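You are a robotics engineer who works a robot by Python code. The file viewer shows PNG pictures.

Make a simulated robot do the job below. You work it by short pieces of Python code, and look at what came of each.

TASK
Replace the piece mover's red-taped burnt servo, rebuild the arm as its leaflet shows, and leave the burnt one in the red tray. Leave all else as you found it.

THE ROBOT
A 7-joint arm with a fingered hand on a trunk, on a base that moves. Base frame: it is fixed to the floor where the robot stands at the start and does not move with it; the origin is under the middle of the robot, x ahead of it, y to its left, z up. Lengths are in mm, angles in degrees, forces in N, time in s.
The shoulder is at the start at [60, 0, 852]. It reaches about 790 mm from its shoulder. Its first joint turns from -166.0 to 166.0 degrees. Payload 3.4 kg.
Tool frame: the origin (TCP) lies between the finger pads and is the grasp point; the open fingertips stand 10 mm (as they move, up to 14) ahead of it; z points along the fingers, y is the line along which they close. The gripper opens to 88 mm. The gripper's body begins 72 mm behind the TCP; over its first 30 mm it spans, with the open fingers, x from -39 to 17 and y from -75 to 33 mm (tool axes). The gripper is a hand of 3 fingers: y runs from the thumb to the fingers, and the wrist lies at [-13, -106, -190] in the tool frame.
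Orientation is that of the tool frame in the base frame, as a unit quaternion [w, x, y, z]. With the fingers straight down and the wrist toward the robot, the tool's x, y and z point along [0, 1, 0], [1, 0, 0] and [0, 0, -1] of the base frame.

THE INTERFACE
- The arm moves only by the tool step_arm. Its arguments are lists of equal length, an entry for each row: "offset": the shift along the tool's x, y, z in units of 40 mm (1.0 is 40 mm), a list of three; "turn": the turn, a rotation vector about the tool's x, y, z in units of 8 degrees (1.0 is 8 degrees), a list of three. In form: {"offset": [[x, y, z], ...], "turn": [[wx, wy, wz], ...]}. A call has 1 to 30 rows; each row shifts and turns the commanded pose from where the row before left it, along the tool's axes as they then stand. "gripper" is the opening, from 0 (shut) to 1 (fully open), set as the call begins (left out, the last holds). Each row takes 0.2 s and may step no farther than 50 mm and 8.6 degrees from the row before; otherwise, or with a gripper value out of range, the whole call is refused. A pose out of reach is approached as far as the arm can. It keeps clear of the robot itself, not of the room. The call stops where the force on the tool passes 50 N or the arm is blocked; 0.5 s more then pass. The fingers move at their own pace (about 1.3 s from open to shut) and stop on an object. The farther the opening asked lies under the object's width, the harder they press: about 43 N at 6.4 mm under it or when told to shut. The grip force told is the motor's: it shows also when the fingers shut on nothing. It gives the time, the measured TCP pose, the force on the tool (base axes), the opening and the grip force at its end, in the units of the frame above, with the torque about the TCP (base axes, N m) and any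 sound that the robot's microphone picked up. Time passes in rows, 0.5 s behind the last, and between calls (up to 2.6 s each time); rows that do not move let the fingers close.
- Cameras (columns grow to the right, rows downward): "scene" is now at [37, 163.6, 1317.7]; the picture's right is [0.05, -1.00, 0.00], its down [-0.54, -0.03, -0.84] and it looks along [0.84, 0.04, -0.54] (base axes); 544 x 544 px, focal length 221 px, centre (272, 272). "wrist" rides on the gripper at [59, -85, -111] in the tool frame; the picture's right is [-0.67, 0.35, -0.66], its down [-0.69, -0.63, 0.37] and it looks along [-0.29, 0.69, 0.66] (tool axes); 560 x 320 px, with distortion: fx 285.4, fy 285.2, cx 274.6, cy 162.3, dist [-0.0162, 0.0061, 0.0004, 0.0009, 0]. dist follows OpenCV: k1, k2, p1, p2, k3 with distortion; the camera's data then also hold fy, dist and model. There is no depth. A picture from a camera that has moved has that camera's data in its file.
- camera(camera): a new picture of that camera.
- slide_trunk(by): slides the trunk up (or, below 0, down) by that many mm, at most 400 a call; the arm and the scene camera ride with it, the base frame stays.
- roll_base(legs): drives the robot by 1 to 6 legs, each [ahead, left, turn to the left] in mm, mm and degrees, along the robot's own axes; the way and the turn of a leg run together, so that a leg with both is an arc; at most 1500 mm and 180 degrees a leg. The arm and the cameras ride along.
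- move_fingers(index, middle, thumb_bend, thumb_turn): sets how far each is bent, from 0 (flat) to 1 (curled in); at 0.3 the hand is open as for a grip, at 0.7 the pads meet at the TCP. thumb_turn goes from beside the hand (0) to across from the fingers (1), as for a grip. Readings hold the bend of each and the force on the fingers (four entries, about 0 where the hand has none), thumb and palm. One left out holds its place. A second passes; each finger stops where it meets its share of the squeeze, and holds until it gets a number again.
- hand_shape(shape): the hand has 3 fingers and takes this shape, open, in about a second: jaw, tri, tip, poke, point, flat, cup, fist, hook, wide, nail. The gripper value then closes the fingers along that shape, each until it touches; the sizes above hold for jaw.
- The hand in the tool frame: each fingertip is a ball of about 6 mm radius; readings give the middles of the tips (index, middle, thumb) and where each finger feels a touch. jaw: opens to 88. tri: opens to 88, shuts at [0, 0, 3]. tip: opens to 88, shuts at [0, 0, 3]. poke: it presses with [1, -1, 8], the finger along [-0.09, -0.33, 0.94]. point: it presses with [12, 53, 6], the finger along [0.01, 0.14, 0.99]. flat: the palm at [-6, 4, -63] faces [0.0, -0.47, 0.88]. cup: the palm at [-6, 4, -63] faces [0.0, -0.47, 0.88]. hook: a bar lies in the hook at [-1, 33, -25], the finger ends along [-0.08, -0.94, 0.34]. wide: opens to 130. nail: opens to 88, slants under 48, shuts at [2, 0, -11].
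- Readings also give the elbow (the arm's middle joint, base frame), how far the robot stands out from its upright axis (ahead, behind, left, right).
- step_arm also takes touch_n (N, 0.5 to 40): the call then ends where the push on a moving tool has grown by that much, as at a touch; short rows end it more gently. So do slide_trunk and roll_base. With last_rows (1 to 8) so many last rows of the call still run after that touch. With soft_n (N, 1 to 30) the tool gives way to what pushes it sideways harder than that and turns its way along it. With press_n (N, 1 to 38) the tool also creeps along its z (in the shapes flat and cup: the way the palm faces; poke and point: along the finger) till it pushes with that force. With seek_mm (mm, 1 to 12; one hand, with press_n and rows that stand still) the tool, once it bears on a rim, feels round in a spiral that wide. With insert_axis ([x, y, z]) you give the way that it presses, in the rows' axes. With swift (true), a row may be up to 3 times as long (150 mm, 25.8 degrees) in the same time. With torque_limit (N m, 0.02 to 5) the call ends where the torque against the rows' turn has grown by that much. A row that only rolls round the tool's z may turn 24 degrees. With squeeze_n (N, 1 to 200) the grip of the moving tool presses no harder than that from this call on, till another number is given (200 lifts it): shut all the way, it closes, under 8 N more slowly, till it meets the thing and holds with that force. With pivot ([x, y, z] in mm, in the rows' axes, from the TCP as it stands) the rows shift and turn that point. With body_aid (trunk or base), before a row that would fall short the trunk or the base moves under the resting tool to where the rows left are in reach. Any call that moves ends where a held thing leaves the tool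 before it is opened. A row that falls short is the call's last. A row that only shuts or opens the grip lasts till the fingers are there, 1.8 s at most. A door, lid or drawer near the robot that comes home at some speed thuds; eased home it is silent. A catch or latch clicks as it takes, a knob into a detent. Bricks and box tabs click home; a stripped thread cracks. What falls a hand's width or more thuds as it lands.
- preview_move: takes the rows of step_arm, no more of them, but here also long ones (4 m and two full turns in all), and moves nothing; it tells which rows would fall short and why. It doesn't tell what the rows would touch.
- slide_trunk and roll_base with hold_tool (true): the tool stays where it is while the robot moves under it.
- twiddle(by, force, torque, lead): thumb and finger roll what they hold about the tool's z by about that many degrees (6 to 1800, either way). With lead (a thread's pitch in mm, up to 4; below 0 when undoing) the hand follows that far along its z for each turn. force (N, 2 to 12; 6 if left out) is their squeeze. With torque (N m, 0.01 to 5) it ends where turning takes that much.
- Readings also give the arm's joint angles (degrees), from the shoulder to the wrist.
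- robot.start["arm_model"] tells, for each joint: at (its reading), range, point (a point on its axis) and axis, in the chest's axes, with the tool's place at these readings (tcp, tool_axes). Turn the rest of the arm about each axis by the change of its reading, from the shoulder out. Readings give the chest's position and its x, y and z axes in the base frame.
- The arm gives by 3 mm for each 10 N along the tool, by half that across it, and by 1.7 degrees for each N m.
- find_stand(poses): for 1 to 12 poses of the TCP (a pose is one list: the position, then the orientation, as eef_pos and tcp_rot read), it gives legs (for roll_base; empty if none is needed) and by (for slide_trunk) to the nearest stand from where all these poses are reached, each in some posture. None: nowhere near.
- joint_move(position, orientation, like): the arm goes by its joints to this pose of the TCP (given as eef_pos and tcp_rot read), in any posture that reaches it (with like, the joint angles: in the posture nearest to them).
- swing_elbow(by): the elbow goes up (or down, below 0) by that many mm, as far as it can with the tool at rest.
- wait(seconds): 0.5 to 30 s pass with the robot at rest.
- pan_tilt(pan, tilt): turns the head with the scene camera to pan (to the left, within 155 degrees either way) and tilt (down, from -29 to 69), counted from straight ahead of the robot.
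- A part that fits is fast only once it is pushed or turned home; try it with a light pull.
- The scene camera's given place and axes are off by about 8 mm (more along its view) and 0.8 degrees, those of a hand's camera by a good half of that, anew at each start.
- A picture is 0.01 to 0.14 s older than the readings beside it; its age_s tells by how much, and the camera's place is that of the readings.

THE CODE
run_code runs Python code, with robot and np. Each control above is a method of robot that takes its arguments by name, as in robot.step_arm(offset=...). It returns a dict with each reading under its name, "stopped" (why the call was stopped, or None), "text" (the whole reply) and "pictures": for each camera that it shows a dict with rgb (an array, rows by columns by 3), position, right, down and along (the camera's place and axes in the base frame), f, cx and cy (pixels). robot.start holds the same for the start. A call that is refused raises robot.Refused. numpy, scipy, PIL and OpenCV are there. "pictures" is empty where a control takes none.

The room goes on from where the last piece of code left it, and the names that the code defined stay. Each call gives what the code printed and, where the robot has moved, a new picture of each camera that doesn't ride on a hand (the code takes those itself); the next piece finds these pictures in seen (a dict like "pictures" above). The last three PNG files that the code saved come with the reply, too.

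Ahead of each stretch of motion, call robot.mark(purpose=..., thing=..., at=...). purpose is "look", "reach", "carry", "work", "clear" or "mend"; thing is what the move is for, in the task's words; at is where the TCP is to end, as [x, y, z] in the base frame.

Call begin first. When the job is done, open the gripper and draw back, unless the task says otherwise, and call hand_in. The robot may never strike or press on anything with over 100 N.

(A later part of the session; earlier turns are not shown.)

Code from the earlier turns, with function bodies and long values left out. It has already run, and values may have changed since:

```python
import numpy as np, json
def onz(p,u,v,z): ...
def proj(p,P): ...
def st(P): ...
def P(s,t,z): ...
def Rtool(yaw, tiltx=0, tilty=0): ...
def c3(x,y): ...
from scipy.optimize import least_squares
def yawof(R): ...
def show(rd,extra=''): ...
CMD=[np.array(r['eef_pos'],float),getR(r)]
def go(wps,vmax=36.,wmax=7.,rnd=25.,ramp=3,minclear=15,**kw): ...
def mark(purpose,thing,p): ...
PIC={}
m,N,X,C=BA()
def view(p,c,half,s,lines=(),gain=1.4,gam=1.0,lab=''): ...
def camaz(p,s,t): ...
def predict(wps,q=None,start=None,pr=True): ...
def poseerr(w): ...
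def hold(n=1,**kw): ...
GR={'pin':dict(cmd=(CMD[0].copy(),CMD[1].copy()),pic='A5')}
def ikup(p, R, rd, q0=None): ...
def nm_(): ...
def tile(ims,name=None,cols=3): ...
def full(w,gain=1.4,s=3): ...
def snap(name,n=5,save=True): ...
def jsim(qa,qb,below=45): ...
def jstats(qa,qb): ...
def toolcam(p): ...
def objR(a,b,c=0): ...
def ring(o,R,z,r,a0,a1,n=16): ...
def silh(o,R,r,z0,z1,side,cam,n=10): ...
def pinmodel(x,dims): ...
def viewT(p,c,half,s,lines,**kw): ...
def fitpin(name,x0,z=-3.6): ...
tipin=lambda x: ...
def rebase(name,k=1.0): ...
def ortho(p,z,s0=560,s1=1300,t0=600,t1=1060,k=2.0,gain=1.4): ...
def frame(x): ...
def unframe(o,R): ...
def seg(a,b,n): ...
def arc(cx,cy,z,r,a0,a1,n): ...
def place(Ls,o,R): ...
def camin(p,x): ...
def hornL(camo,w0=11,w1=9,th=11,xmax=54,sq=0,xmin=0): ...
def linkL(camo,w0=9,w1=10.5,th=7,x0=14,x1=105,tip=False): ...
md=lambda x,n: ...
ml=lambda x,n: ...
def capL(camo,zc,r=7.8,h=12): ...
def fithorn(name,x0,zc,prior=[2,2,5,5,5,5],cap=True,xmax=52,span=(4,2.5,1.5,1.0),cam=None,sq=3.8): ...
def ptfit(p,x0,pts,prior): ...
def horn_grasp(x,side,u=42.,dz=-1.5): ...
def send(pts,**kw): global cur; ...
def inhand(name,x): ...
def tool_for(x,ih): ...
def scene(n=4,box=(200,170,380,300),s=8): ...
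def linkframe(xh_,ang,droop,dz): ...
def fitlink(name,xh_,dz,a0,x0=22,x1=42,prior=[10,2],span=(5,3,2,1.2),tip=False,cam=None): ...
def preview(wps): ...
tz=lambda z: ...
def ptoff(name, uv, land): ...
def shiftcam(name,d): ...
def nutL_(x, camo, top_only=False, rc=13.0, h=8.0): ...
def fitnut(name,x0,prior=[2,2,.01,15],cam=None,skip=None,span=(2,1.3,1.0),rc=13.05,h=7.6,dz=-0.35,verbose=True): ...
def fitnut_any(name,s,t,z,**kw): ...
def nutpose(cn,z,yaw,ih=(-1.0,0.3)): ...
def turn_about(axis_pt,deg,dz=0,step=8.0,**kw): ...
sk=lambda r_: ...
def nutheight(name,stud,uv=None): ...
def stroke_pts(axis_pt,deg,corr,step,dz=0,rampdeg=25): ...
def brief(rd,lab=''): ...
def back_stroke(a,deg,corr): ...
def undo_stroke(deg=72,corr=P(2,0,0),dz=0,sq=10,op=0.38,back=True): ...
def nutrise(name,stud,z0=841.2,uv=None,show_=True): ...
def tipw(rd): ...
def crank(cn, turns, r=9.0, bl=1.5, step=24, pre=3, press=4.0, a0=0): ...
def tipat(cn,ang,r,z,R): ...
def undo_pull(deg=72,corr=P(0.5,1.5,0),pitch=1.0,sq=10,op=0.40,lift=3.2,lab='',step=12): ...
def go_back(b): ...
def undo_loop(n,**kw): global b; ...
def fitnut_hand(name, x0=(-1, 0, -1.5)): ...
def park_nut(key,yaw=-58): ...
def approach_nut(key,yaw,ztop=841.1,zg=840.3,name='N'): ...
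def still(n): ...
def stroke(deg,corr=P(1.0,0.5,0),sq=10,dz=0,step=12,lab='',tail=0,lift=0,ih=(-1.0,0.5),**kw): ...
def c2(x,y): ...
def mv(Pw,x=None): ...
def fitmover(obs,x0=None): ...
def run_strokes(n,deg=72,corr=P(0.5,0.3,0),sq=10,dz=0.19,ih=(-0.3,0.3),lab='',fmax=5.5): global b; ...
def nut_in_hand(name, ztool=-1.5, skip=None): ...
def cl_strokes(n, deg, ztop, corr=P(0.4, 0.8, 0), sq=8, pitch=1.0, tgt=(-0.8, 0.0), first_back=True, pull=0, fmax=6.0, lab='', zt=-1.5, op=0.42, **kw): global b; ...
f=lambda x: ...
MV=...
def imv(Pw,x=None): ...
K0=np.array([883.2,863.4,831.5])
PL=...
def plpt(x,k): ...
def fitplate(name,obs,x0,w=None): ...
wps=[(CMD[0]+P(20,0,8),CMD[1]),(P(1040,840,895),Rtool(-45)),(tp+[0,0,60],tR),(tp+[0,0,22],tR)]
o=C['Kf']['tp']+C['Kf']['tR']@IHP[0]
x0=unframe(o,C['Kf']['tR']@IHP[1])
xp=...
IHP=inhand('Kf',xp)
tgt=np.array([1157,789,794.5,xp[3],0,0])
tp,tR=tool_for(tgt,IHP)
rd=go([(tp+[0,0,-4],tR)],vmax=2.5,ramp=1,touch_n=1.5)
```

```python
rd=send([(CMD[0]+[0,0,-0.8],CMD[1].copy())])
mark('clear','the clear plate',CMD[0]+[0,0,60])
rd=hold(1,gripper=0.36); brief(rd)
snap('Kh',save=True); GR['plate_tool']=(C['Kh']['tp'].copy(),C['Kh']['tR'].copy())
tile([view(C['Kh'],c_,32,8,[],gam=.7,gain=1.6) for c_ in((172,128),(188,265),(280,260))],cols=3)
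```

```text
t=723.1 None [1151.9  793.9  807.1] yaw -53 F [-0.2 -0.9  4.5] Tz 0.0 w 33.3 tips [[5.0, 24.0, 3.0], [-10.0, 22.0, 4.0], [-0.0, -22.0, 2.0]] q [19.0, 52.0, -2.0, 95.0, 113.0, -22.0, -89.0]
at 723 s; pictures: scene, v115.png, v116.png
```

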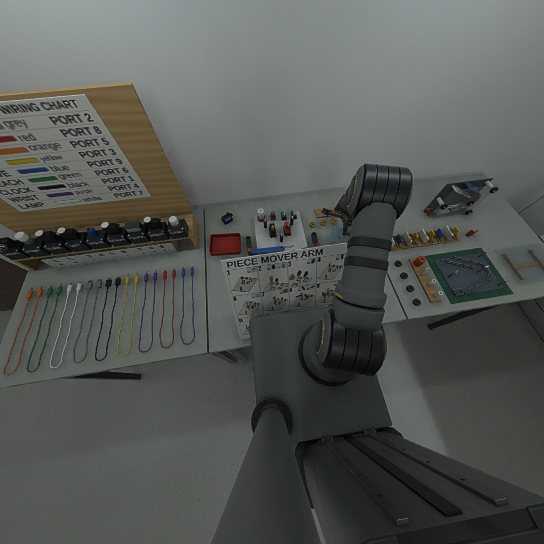

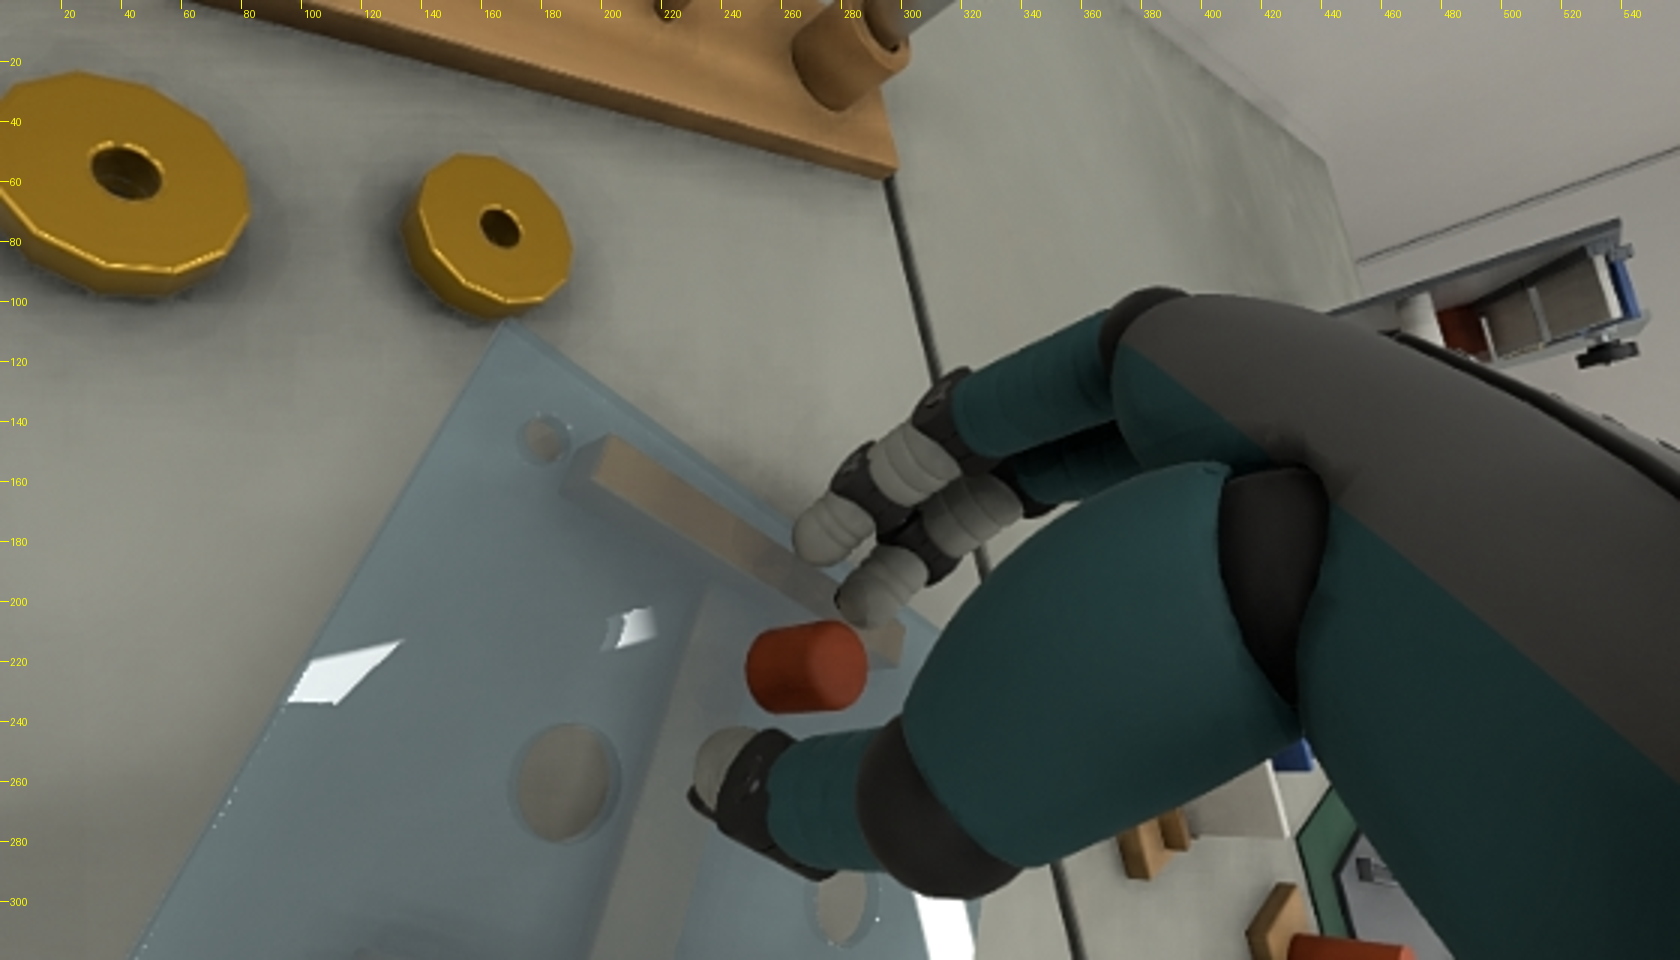

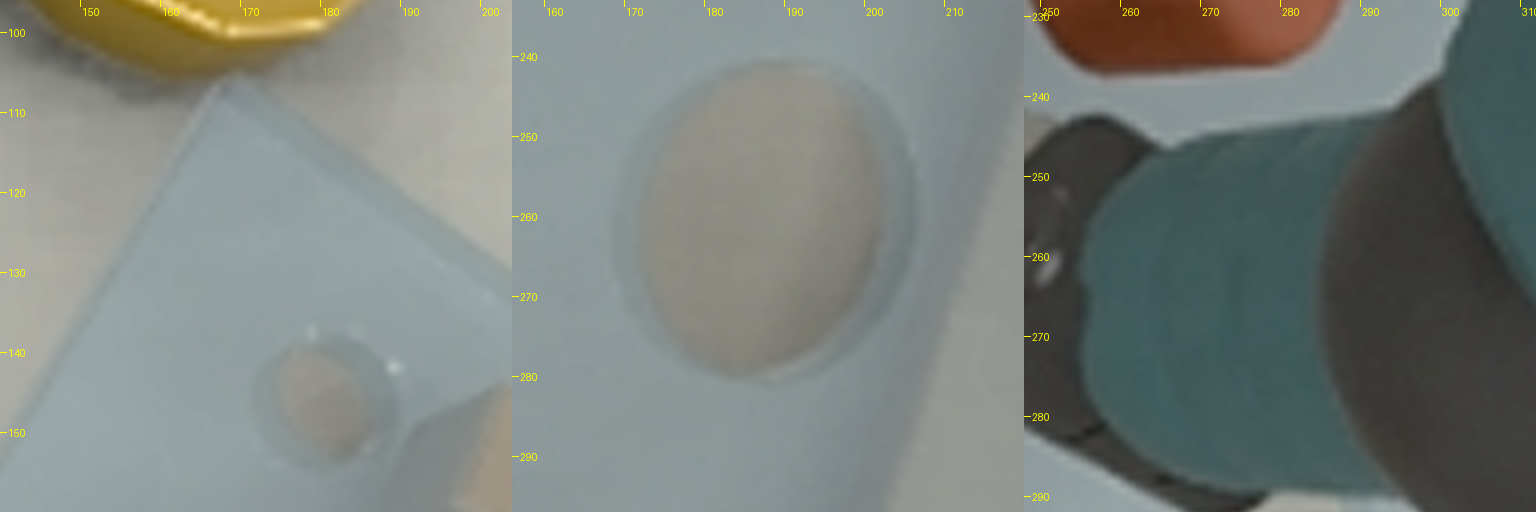

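```python
xp=fitplate('Kh',{'hL':(180.5,146),'sL':(187.3,260.3),'sR':(279.3,298),'BL':(169.5,105.2),'knob':(278.3,221.3)},np.array([1156,790,796,-37.4,0,0.])); GR['plate']=xp
rebase('Kh',0.7)
sv=mv(P(912.6,846,0)); print(st(sv))
yS=-90+MV[2]
mark('reach','the burnt servo',sv+[0,0,822])
wps=[(CMD[0]+P(0,0,35),CMD[1]),(P(1100,810,885),Rtool(-62)),(sv+[0,0,895],Rtool(yS)),(sv+[0,0,868],Rtool(yS))]
predict(wps)
rd=go(wps,vmax=32,rnd=20,gripper=0.40); show(rd)
snap('Sa'); print(poseerr(PIC['Sa']))
```

```text
plate [1156.6  789.5  794.6  -37.4   -0.     0.1] res [ 0.8  0.   0.7 -1.  -0.2  0.2 -1.4 -0.2 -0.   1.2]
[915.1 851.4   0. ]
pred q [-10.  57.   5.  71. 136. -69. -53.] elbow [ 878.4  585.1 1224.2] end {'up': 140, 'el': 118, 'fore': 123, 'hand': 188} worst {'up': 140, 'el': 118, 'fore': 69, 'hand': 97} err 0.0
 t=727.4 stop= None tcp [915.6 853.4 868.7] yaw -91.0 zax [ 0.    -0.004] F [-1.1 -0.2  0.1] Tq [ 0.03 -0.   -0.03] w 35.6 grip 0.0 ff [0.1, 0.1, 0.0, 0.1, 0.0, 0.0]
   q [-9.2, 58.0, 6.7, 70.4, 135.2, -69.9, -53.4] elbow [ 877.1  587.3 1222.5] clear {'up': 137, 'el': 115, 'fore': 123, 'hand': 191} trunk 4.0 {}
(array([-0.4,  1.3,  0.5]), array([-0.18,  0.12, -0.17]))
at 727 s; pictures: scene, v117.png
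```

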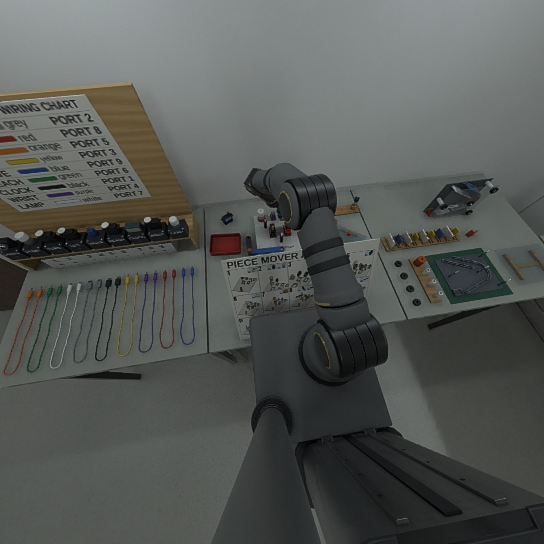

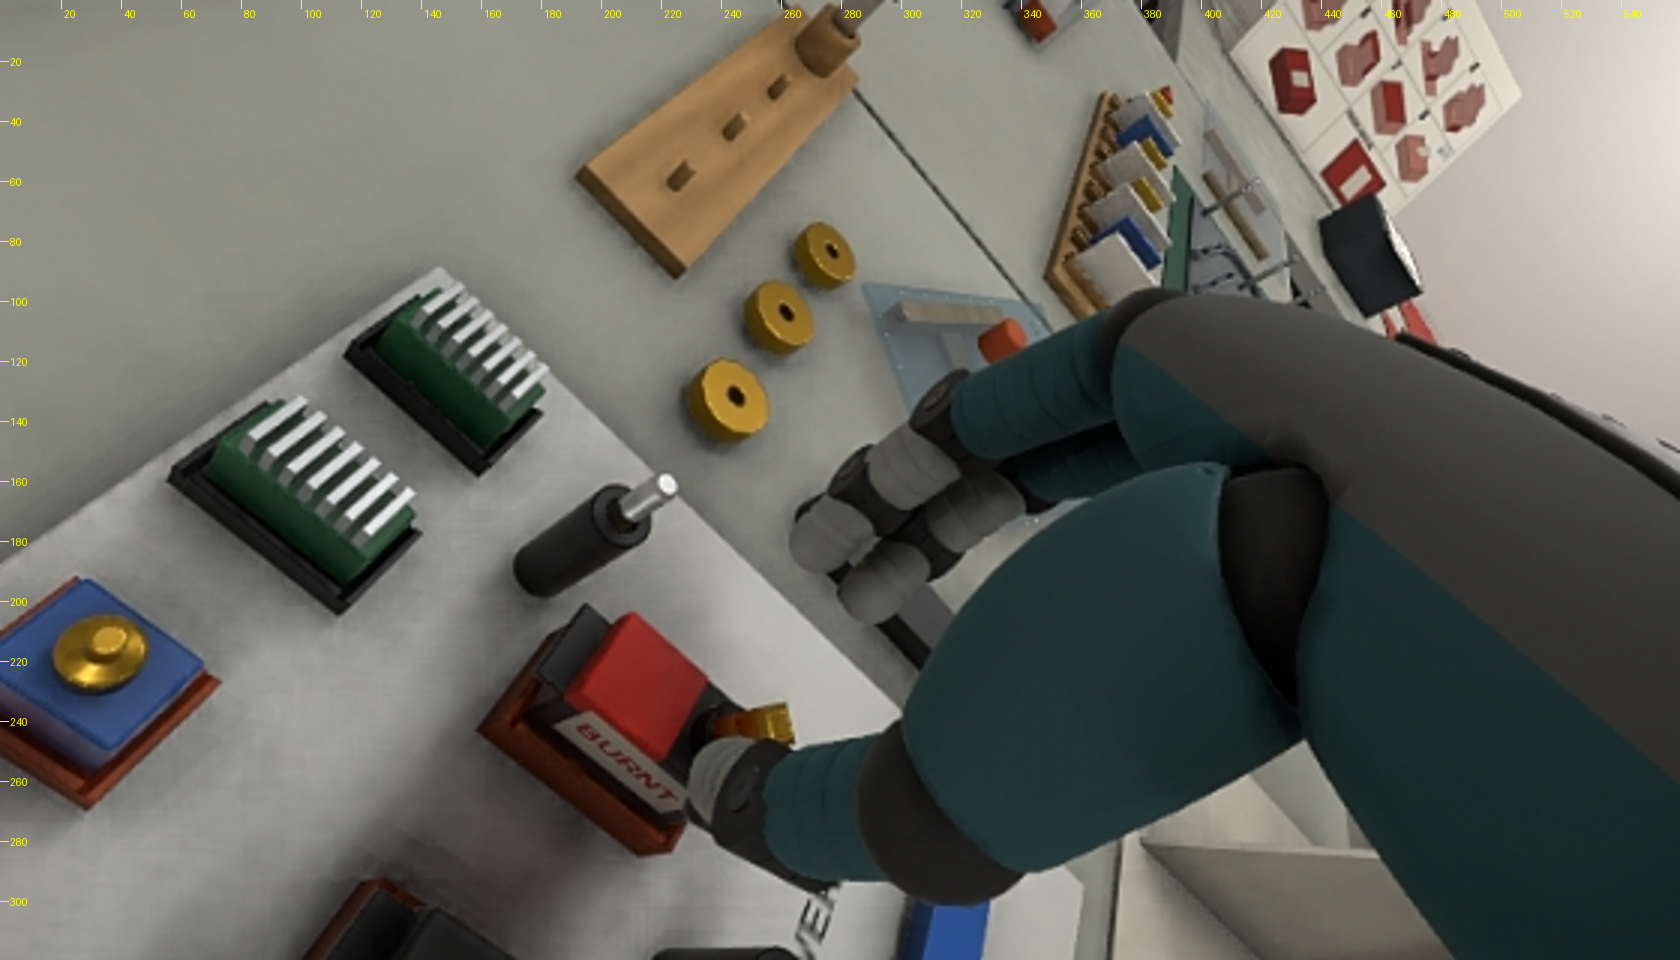

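```python
MVFa=np.array([3.05,-2.88,-1.3])
def trim(obs,x0):
    f=lambda y:np.concatenate([proj(C[n],mv(P(*y),mvx))[0]-uv for n,mvx,uv in obs])
    s=least_squares(f,x0); return s.x.round(1),s.fun.round(1)
MVSa=fitmover([('Sa','nutR',c3(667,485)),('Sa','shaftR',c3(779,725)),('Sa','micro',c3(109,640)),('Sa','plateBR',c3(441,266))])
for lab,a,b_ in(('tapeBR',(634,613),(442,367)),('tapeFR',(708,680),(550,423)),('tapeFL',(661,757),(525,507)),('tapeBL',(578,689),(398,455))):
    print(lab,trim([('Sa',MVSa,c3(*a)),('Fa',MVFa,c3(*b_))],[912,850,827]),st(imv(onz(C['Sa'],*c3(*a),827.5),MVSa)))
tile([view(C['Sa'],(210,240),58,9,[],gam=.55,gain=1.8)])
tile([view(C['Ke'],(150,265),62,8,[],gam=.7,gain=1.8)])
```

```text
mover [ 3.03  4.22 -0.4 ] res [-0.3  0.4  1.3  0.7 -0.  -0.7 -0.8 -0.3]
tapeBR (array([926.9, 861.8, 819.6]), array([ 0.3, -0.2, -0.2,  0.2])) [921.8 864.3 827.5]
tapeFR (array([924.7, 840.8, 822.1]), array([ 0.3, -0.1, -0.2,  0.2])) [921.3 843.3 827.5]
tapeFL (array([907.9, 839.3, 817.3]), array([ 1.4, -0.7, -1. ,  1. ])) [902.1 844.3 827.5]
tapeBL (array([906.4, 862.7, 819.8]), array([ 0.7, -0.4, -0.5,  0.5])) [902.3 865.1 827.5]
at 727 s; pictures: v118.png, v119.png
```

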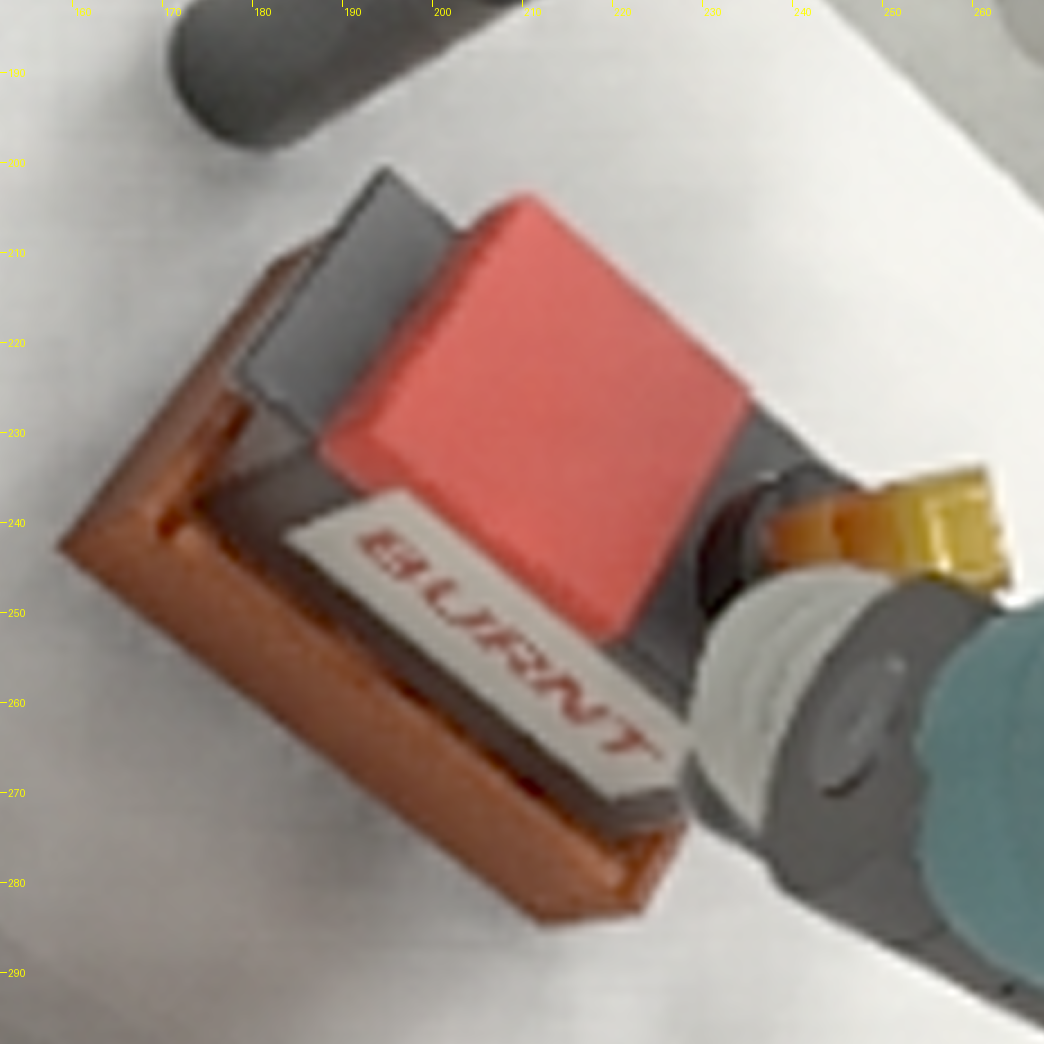

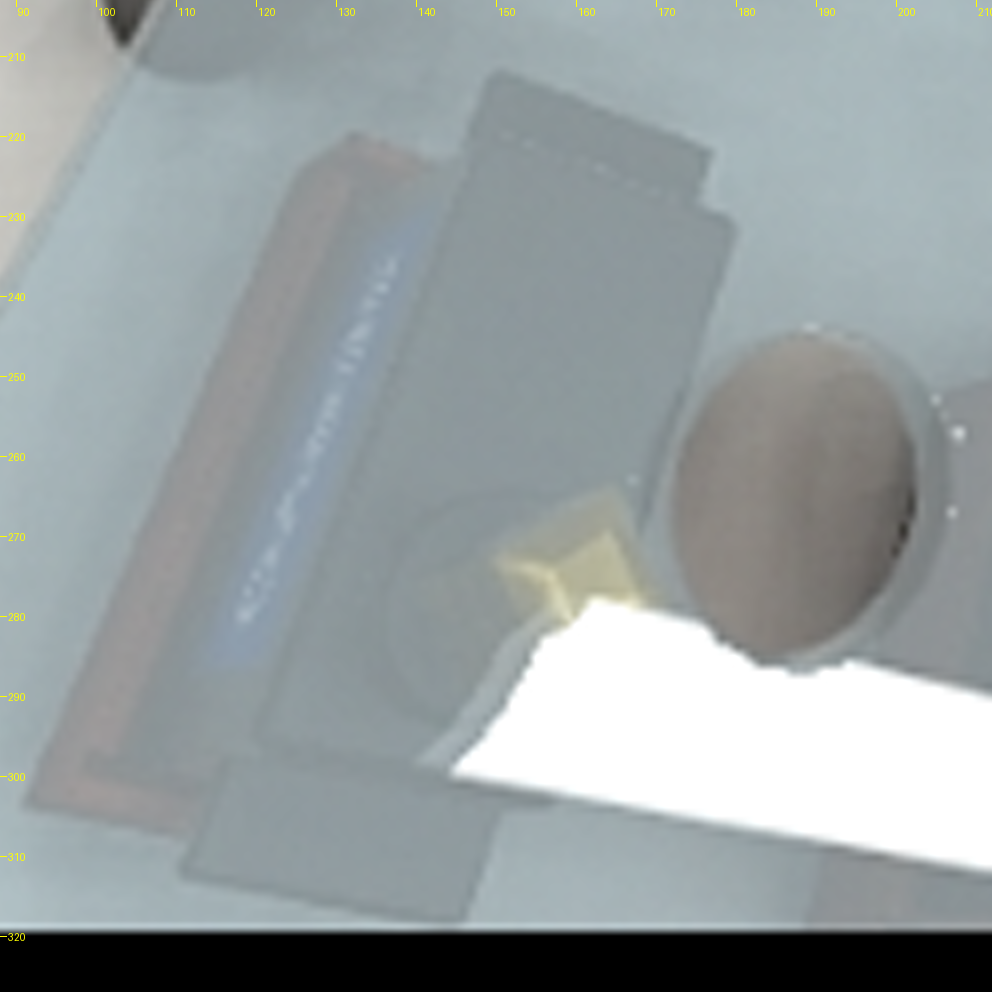

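```python
c=C['Sa']
bl=st(imv(onz(c,158.3,242.8,789.6),MVSa)); fl=st(imv(onz(c,212.5,285,789.6),MVSa)); br=st(imv(onz(c,182,211.3,789.6),MVSa)); print(bl,fl,br)
for z in(798,800,802,804): print(z,proj(c,mv(P(fl[0],fl[1],z),MVSa))[0].round(1),proj(c,mv(P(bl[0],bl[1],z),MVSa))[0].round(1))
for z in(817,819,821): print('ear',z,st(imv(onz(c,194.8,200.3,z),MVSa)),st(imv(onz(c,178.3,223.3,z),MVSa)))
for z in(825.5,826.5,827.5): print('top',z,st(imv(onz(c,211,203.3,z),MVSa)),st(imv(onz(c,193.5,229.5,z),MVSa)),st(imv(onz(c,235.8,226.3,z),MVSa)),st(imv(onz(c,220.7,251.8,z),MVSa)))
# left servo in Ke
c=C['Ke']
for z in(825.5,827.5): print('L',z,[st(imv(onz(c,*uv,z),MVSa)) for uv in((180,231),(120,295.5))])
for z in(817,819,821): print('Lear',z,[st(imv(onz(c,*uv,z),MVSa)) for uv in((150,211.5),(177,221.7),(110.3,312.5),(146,318.3))])
print([st(imv(onz(c,*uv,789.6),MVSa)) for uv in((90.5,303.7),(125.5,224))])
```

```text
[899.6 867.5 789.6] [898.8 820.8 789.6] [925.8 867.2 789.6]
798 [219.2 284.1] [163.8 240.3]
800 [220.9 283.9] [165.1 239.7]
802 [222.6 283.6] [166.5 239.1]
804 [224.3 283.4] [167.9 238.5]
ear 817 [922.7 870.9 817. ] [904.8 870.8 817. ]
ear 819 [921.6 871.3 819. ] [903.9 871.3 819. ]
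ear 821 [920.4 871.8 821. ] [903.  871.8 821. ]
top 825.5 [923.3 863.8 825.5] [903.6 863.8 825.5] [922.5 842.2 825.5] [903.4 842.9 825.5]
top 826.5 [922.7 864.1 826.5] [903.1 864.1 826.5] [921.9 842.6 826.5] [903.  843.4 826.5]
top 827.5 [922.1 864.3 827.5] [902.6 864.4 827.5] [921.3 843.1 827.5] [902.5 843.8 827.5]
L 825.5 [array([862.2, 863.9, 825.5]), array([842.7, 824.9, 825.5])]
L 827.5 [array([861.4, 863.2, 827.5]), array([842.2, 824.7, 827.5])]
Lear 817 [array([844.2, 871.8, 817. ]), array([861.8, 871.6, 817. ]), array([843.4, 817.7, 817. ]), array([861.4, 817.8, 817. ])]
Lear 819 [array([843.7, 871. , 819. ]), array([861.1, 870.9, 819. ]), array([842.9, 817.6, 819. ]), array([860.7, 817.7, 819. ])]
Lear 821 [array([843.1, 870.3, 821. ]), array([860.4, 870.2, 821. ]), array([842.4, 817.5, 821. ]), array([860. , 817.6, 821. ])]
[array([838.7, 821.6, 789.6]), array([839.5, 868.6, 789.6])]
at 727 s; pictures: none, as the robot has not moved
```

```python
MV=(MV+MVSa)/2; print(MV)
SC=np.array([912.6,844.3])
sv=mv(P(*SC,0),MVSa); print(st(sv)); rebase('Sa',0.8); yS=-90+MV[2]
pg,Rg=nutpose(sv,819.5,yS,(-1.5,0))
rd=go([(pg+[0,0,30],Rg),(pg,Rg)],vmax=10,ramp=2,touch_n=3); brief(rd)
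snap('Sb',save=True); print(poseerr(PIC['Sb']))
def servo_lines(x):
    o,R=frame(x)  # origin: centre of the body's top; X: toward the shaft; Z up
    box=lambda a,b_,z:np.array([[a,b_,z],[a,-b_,z],[-a,-b_,z],[-a,b_,z],[a,b_,z]])
    sh=np.array([[10.3+4.6*np.cos(t),4.6*np.sin(t),20] for t in np.radians([0,90,180,270,360])])
    L=[box(20,10,0),box(27,8.8,-8),box(20,10,-37),sh]+[np.array([[a,b_,0],[a,b_,-37]]) for a in(20,-20) for b_ in(10,-10)]
    return [o+l@R.T for l in L]
xs=np.r_[st(sv)[:2],826.7,yS,0,0]
tile([view(C[k],(250,225),70,6,servo_lines(xs),gam=.6,gain=1.6) for k in('Sa','Sb')])
```

```text
[ 2.696659    5.0617118  -0.64350113]
[915.7 848.3   0. ]
 t=730.0 None [916.5 847.8 819.1] yaw -91 F [-0.4  0.7  0.2] Tz 0.02 w 35.6 tips [[5.0, 24.0, 3.0], [-9.0, 24.0, 4.0], [0.0, -24.0, 2.0]] q [-9.0, 64.0, 6.0, 69.0, 133.0, -66.0, -50.0]
(array([ 0.8, -1.3, -0.3]), array([-0.32,  0.04,  0.06]))
at 730 s; pictures: scene, v120.png, v121.png
```

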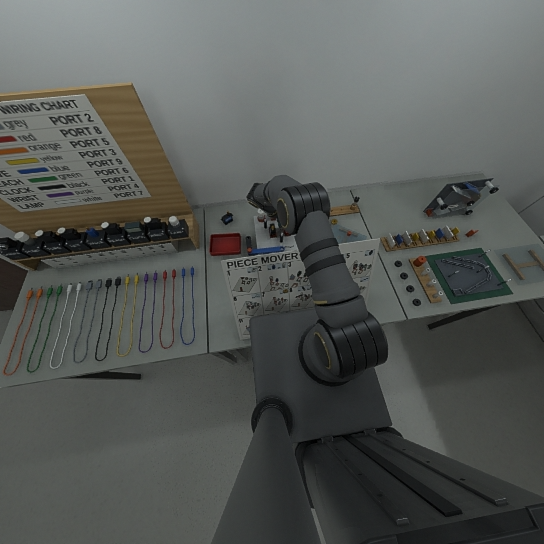

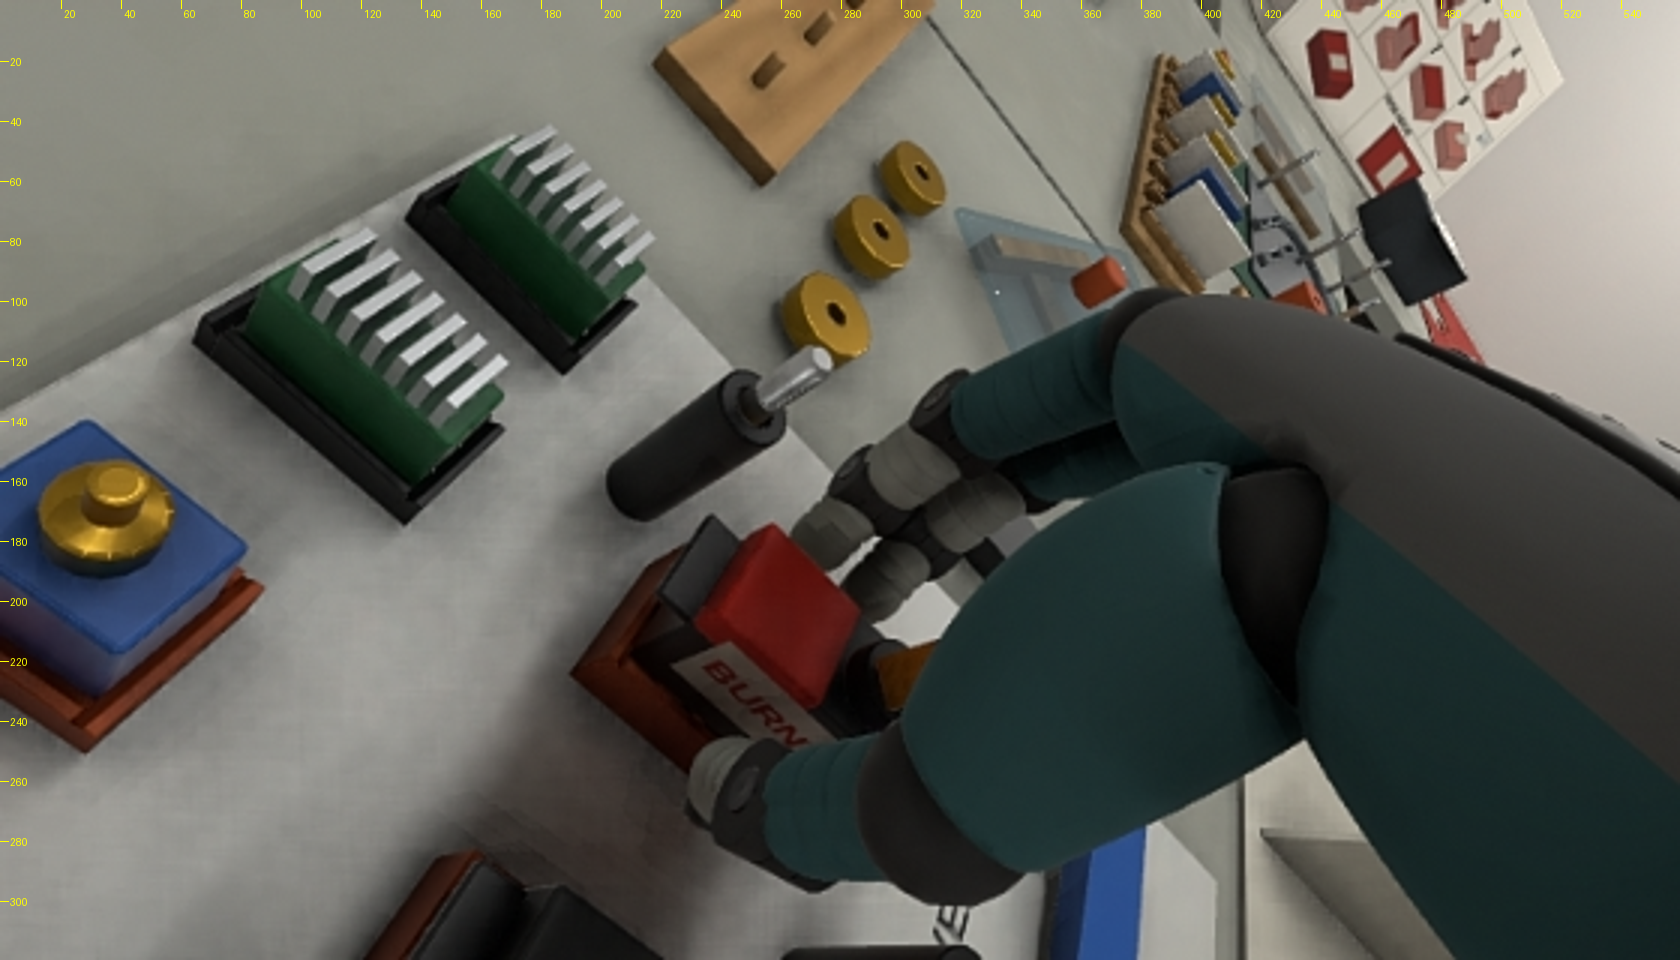

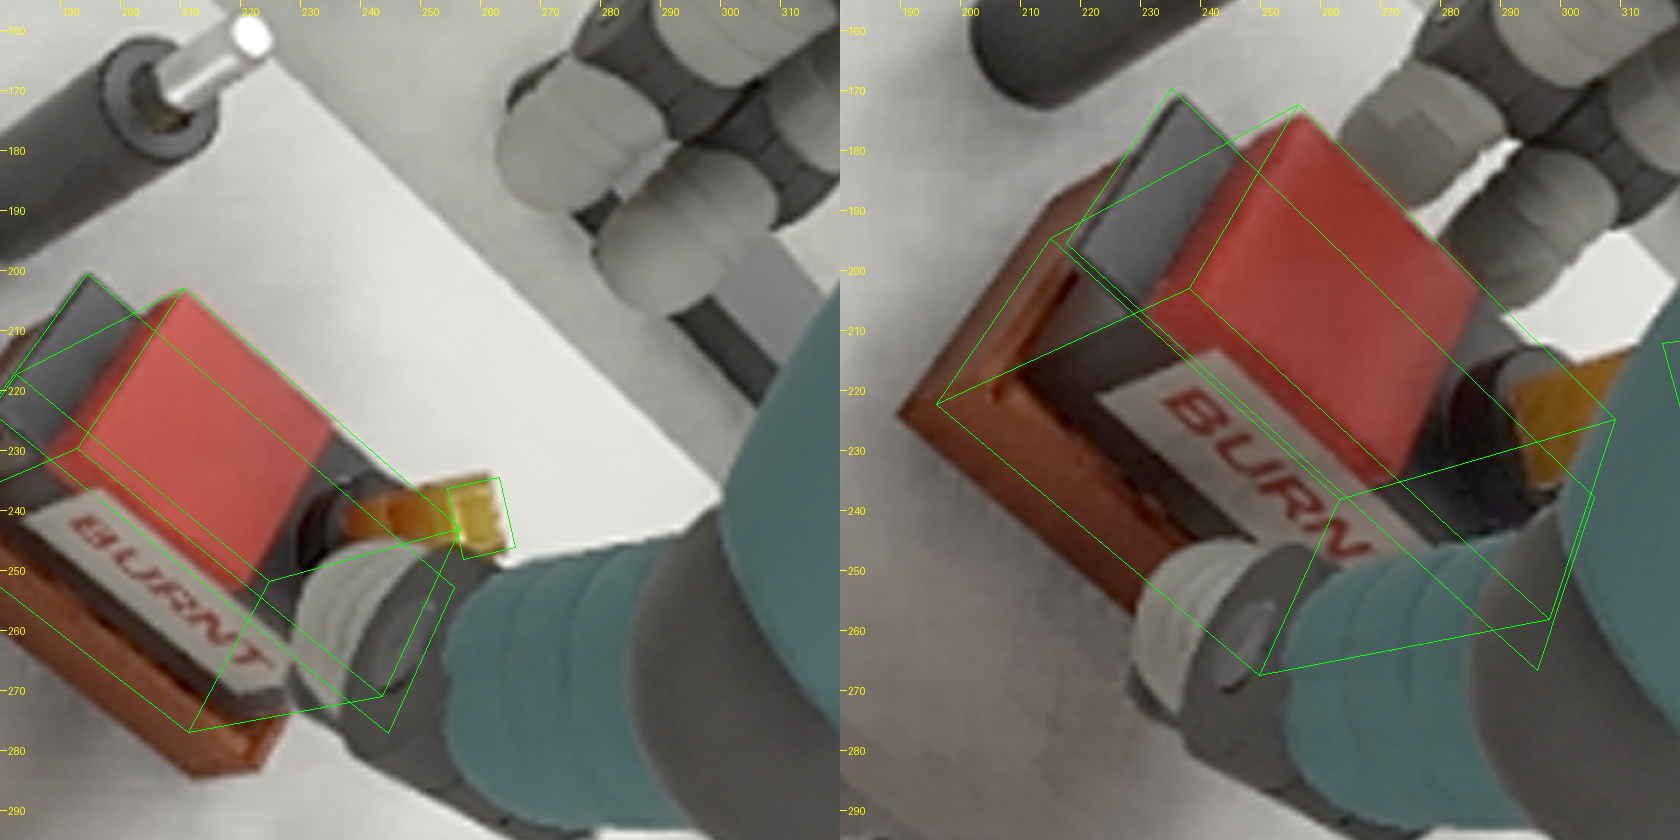

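```python
rd=hold(1,gripper=0.0,squeeze_n=15); brief(rd); print(rd['finger forces'])
if rd['finger forces'][4]<9: rd=hold(2); print(rd['finger forces'])
snap('Sc',save=False)
mark('carry','the burnt servo, to the red tray',P(662,812,815))
rd=go([(CMD[0]+[0,0,20],CMD[1])],vmax=4,ramp=1,touch_n=7); brief(rd); print(rd['finger forces'],rd.get('sound'))
snap('Sd')
```

```text
t=731.8 None [916.7 847.6 818.8] yaw -91 F [ 0.7 -0.   0.2] Tz 0.02 w 14.9 tips [[4.0, 12.0, 2.0], [-10.0, 12.0, 4.0], [0.0, -14.0, 2.0]] q [-9.0, 64.0, 6.0, 69.0, 133.0, -66.0, -50.0]
[9.1, 5.6, 0.0, 0.0, 13.6, 0.0]
 t=733.5 None [916.8 849.5 837.2] yaw -91 F [ 0.3  0.6 -0.3] Tz -0.01 w 12.9 tips [[6.0, 12.0, 3.0], [-9.0, 11.0, 4.0], [0.0, -16.0, 2.0]] q [-10.0, 61.0, 5.0, 71.0, 135.0, -67.0, -52.0]
[8.7, 4.9, 0.0, 0.1, 13.6, 0.0] None
at 734 s; pictures: scene, v122.png
```

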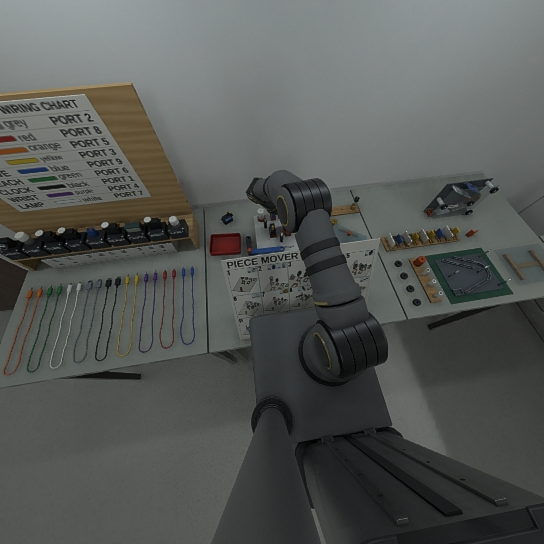

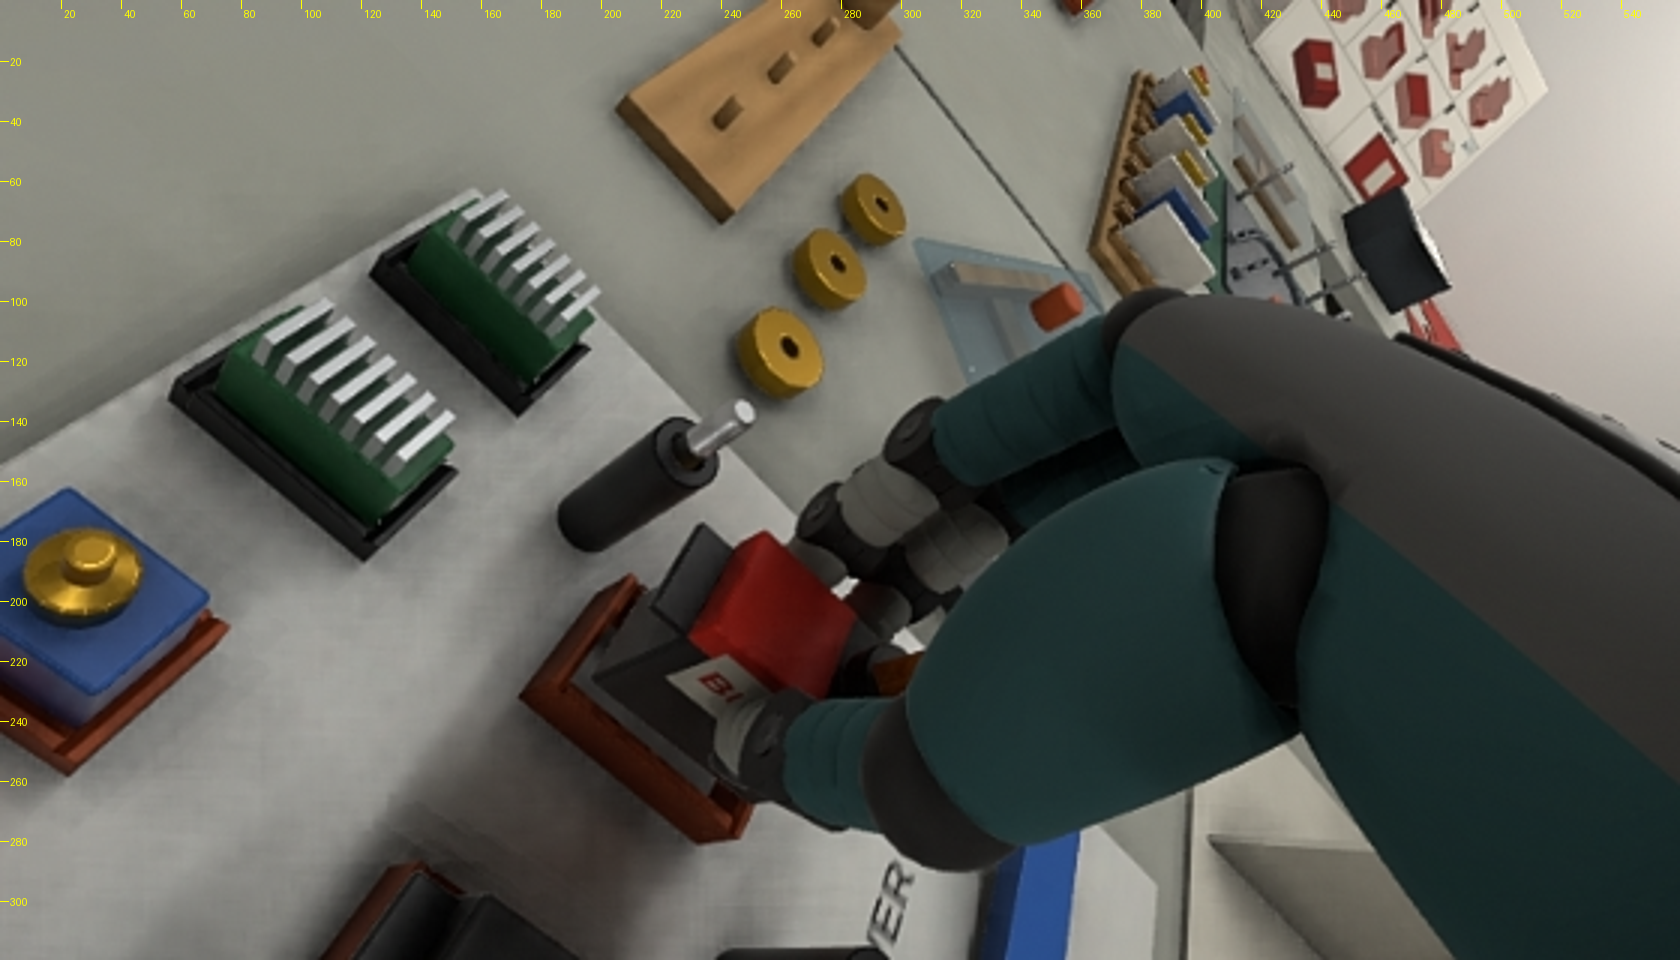

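```python
print([ (j['at'],j['range']) for j in robot.start['arm_model']['joints']] if 'joints' in robot.start['arm_model'] else robot.start['arm_model'].keys())
up=(CMD[0]+[0,0,70],CMD[1])
for y in(-45,-30,-10,10,30):
    print('tray yaw',y); q=predict([up,(P(662,812,900),Rtool(y)),(P(662,812,815),Rtool(y))])
    predict([(P(662,812,885),Rtool(y)),(P(670,850,885),Rtool(30)),(P(677,938,875),Rtool(30)),(P(677,938,812),Rtool(30))],q=q,start=(P(662,812,815),Rtool(y)))
tile([ortho(C['F4'],817,600,780,860,1020,k=4)])
```

```text
dict_keys(['at', 'range', 'point', 'axis', 'slides', 'tcp', 'tool_axes'])
tray yaw -45
pred q [-33.  65.  13.  70. 120. -59. -58.] elbow [ 778.9  558.1 1192.8] end {'up': 128, 'el': 91, 'fore': 43, 'hand': 101} worst {'up': 128, 'el': 91, 'fore': 43, 'hand': 96} err 0.0
pred q [  -1.   81.   43.   53.  118.  -25. -163.] elbow [ 896.1  613.2 1129.3] end {'up': 60, 'el': 25, 'fore': 68, 'hand': 204} worst {'up': 60, 'el': 25, 'fore': 45, 'hand': 75} err 0.0
tray yaw -30
pred q [-32.  60.  12.  80. 111. -48. -62.] elbow [ 789.6  555.7 1214.3] end {'up': 142, 'el': 113, 'fore': 39, 'hand': 78} worst {'up': 131, 'el': 107, 'fore': 39, 'hand': 73} err 0.0
pred q [  -1.   81.   43.   53.  118.  -26. -163.] elbow [ 896.3  613.2 1129.2] end {'up': 60, 'el': 25, 'fore': 68, 'hand': 204} worst {'up': 60, 'el': 25, 'fore': 41, 'hand': 70} err 0.0
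tray yaw -10
pred q [-29.  55.  11.  90.  98. -33. -66.] elbow [ 804.4  553.6 1234.2] end {'up': 154, 'el': 132, 'fore': 37, 'hand': 61} worst {'up': 131, 'el': 107, 'fore': 37, 'hand': 55} err 0.0
pred q [  -1.   81.   43.   53.  118.  -26. -163.] elbow [ 896.3  613.2 1129.2] end {'up': 60, 'el': 25, 'fore': 68, 'hand': 204} worst {'up': 60, 'el': 25, 'fore': 38, 'hand': 55} err 0.0
tray yaw 10
pred q [-25.  52.  10.  95.  80. -19. -67.] elbow [ 821.2  556.1 1244.6] end {'up': 158, 'el': 142, 'fore': 42, 'hand': 64} worst {'up': 131, 'el': 107, 'fore': 42, 'hand': 58} err 0.0
pred q [  -1.   81.   43.   53.  119.  -25. -163.] elbow [ 895.7  613.1 1129.7] end {'up': 60, 'el': 26, 'fore': 68, 'hand': 204} worst {'up': 60, 'el': 26, 'fore': 43, 'hand': 58} err 0.0
tray yaw 30
pred q [-10.  54.  22.  96.  62. -11. -79.] elbow [ 870.8  577.3 1238. ] end {'up': 147, 'el': 133, 'fore': 58, 'hand': 80} worst {'up': 131, 'el': 107, 'fore': 58, 'hand': 72} err 0.0
pred q [-34.  76. -28.  52.  65.  27. -48.] elbow [ 792.1  579.1 1144. ] end {'up': 90, 'el': 39, 'fore': 59, 'hand': 204} worst {'up': 90, 'el': 39, 'fore': 59, 'hand': 74} err 0.0
at 734 s; pictures: v123.png
```

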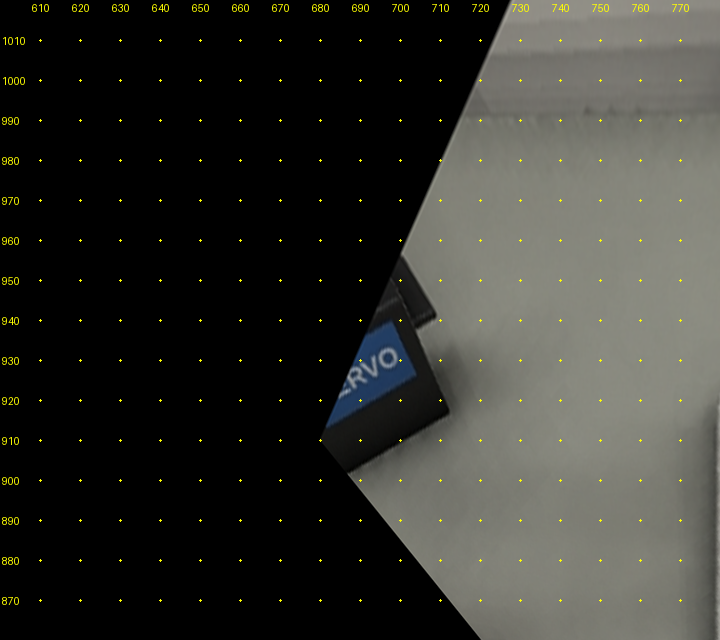

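```python
rebase('Sd',0.6)
wps=[(CMD[0]+[0,0,62],CMD[1]),(P(780,835,905),Rtool(-45)),(P(664,818,895),Rtool(10)),(P(664,816,858),Rtool(10))]
predict(wps)
rd=go(wps,vmax=30,wmax=7,rnd=22); show(rd)
snap('Ta'); print(poseerr(PIC['Ta']))
```

```text
pred q [-22.  46.  13.  97.  93. -20. -82.] elbow [ 836.7  545.2 1269.3] end {'up': 172, 'el': 169, 'fore': 60, 'hand': 62} worst {'up': 131, 'el': 106, 'fore': 60, 'hand': 62} err 0.0
 t=738.2 stop= None tcp [662.4 816.2 856.2] yaw 9.9 zax [-0.004 -0.002] F [-0.  -0.3 -1. ] Tq [ 0.    0.   -0.02] w 13.9 grip 15.0 ff [9.1, 4.6, 0.1, 0.0, 13.8, 0.1]
   q [-22.3, 46.1, 12.6, 96.8, 93.1, -19.4, -82.0] elbow [ 837.2  544.6 1266. ] clear {'up': 172, 'el': 169, 'fore': 61, 'hand': 63} trunk 4.0 {'touch': [[5.1, 8.2, 2.8], [-8.8, 8.1, 3.8], [-0.5, -12.0, 1.5]]}
(array([-1.1, -0. , -1.9]), array([ 0.08,  0.22, -0.02]))
at 738 s; pictures: scene, v124.png
```

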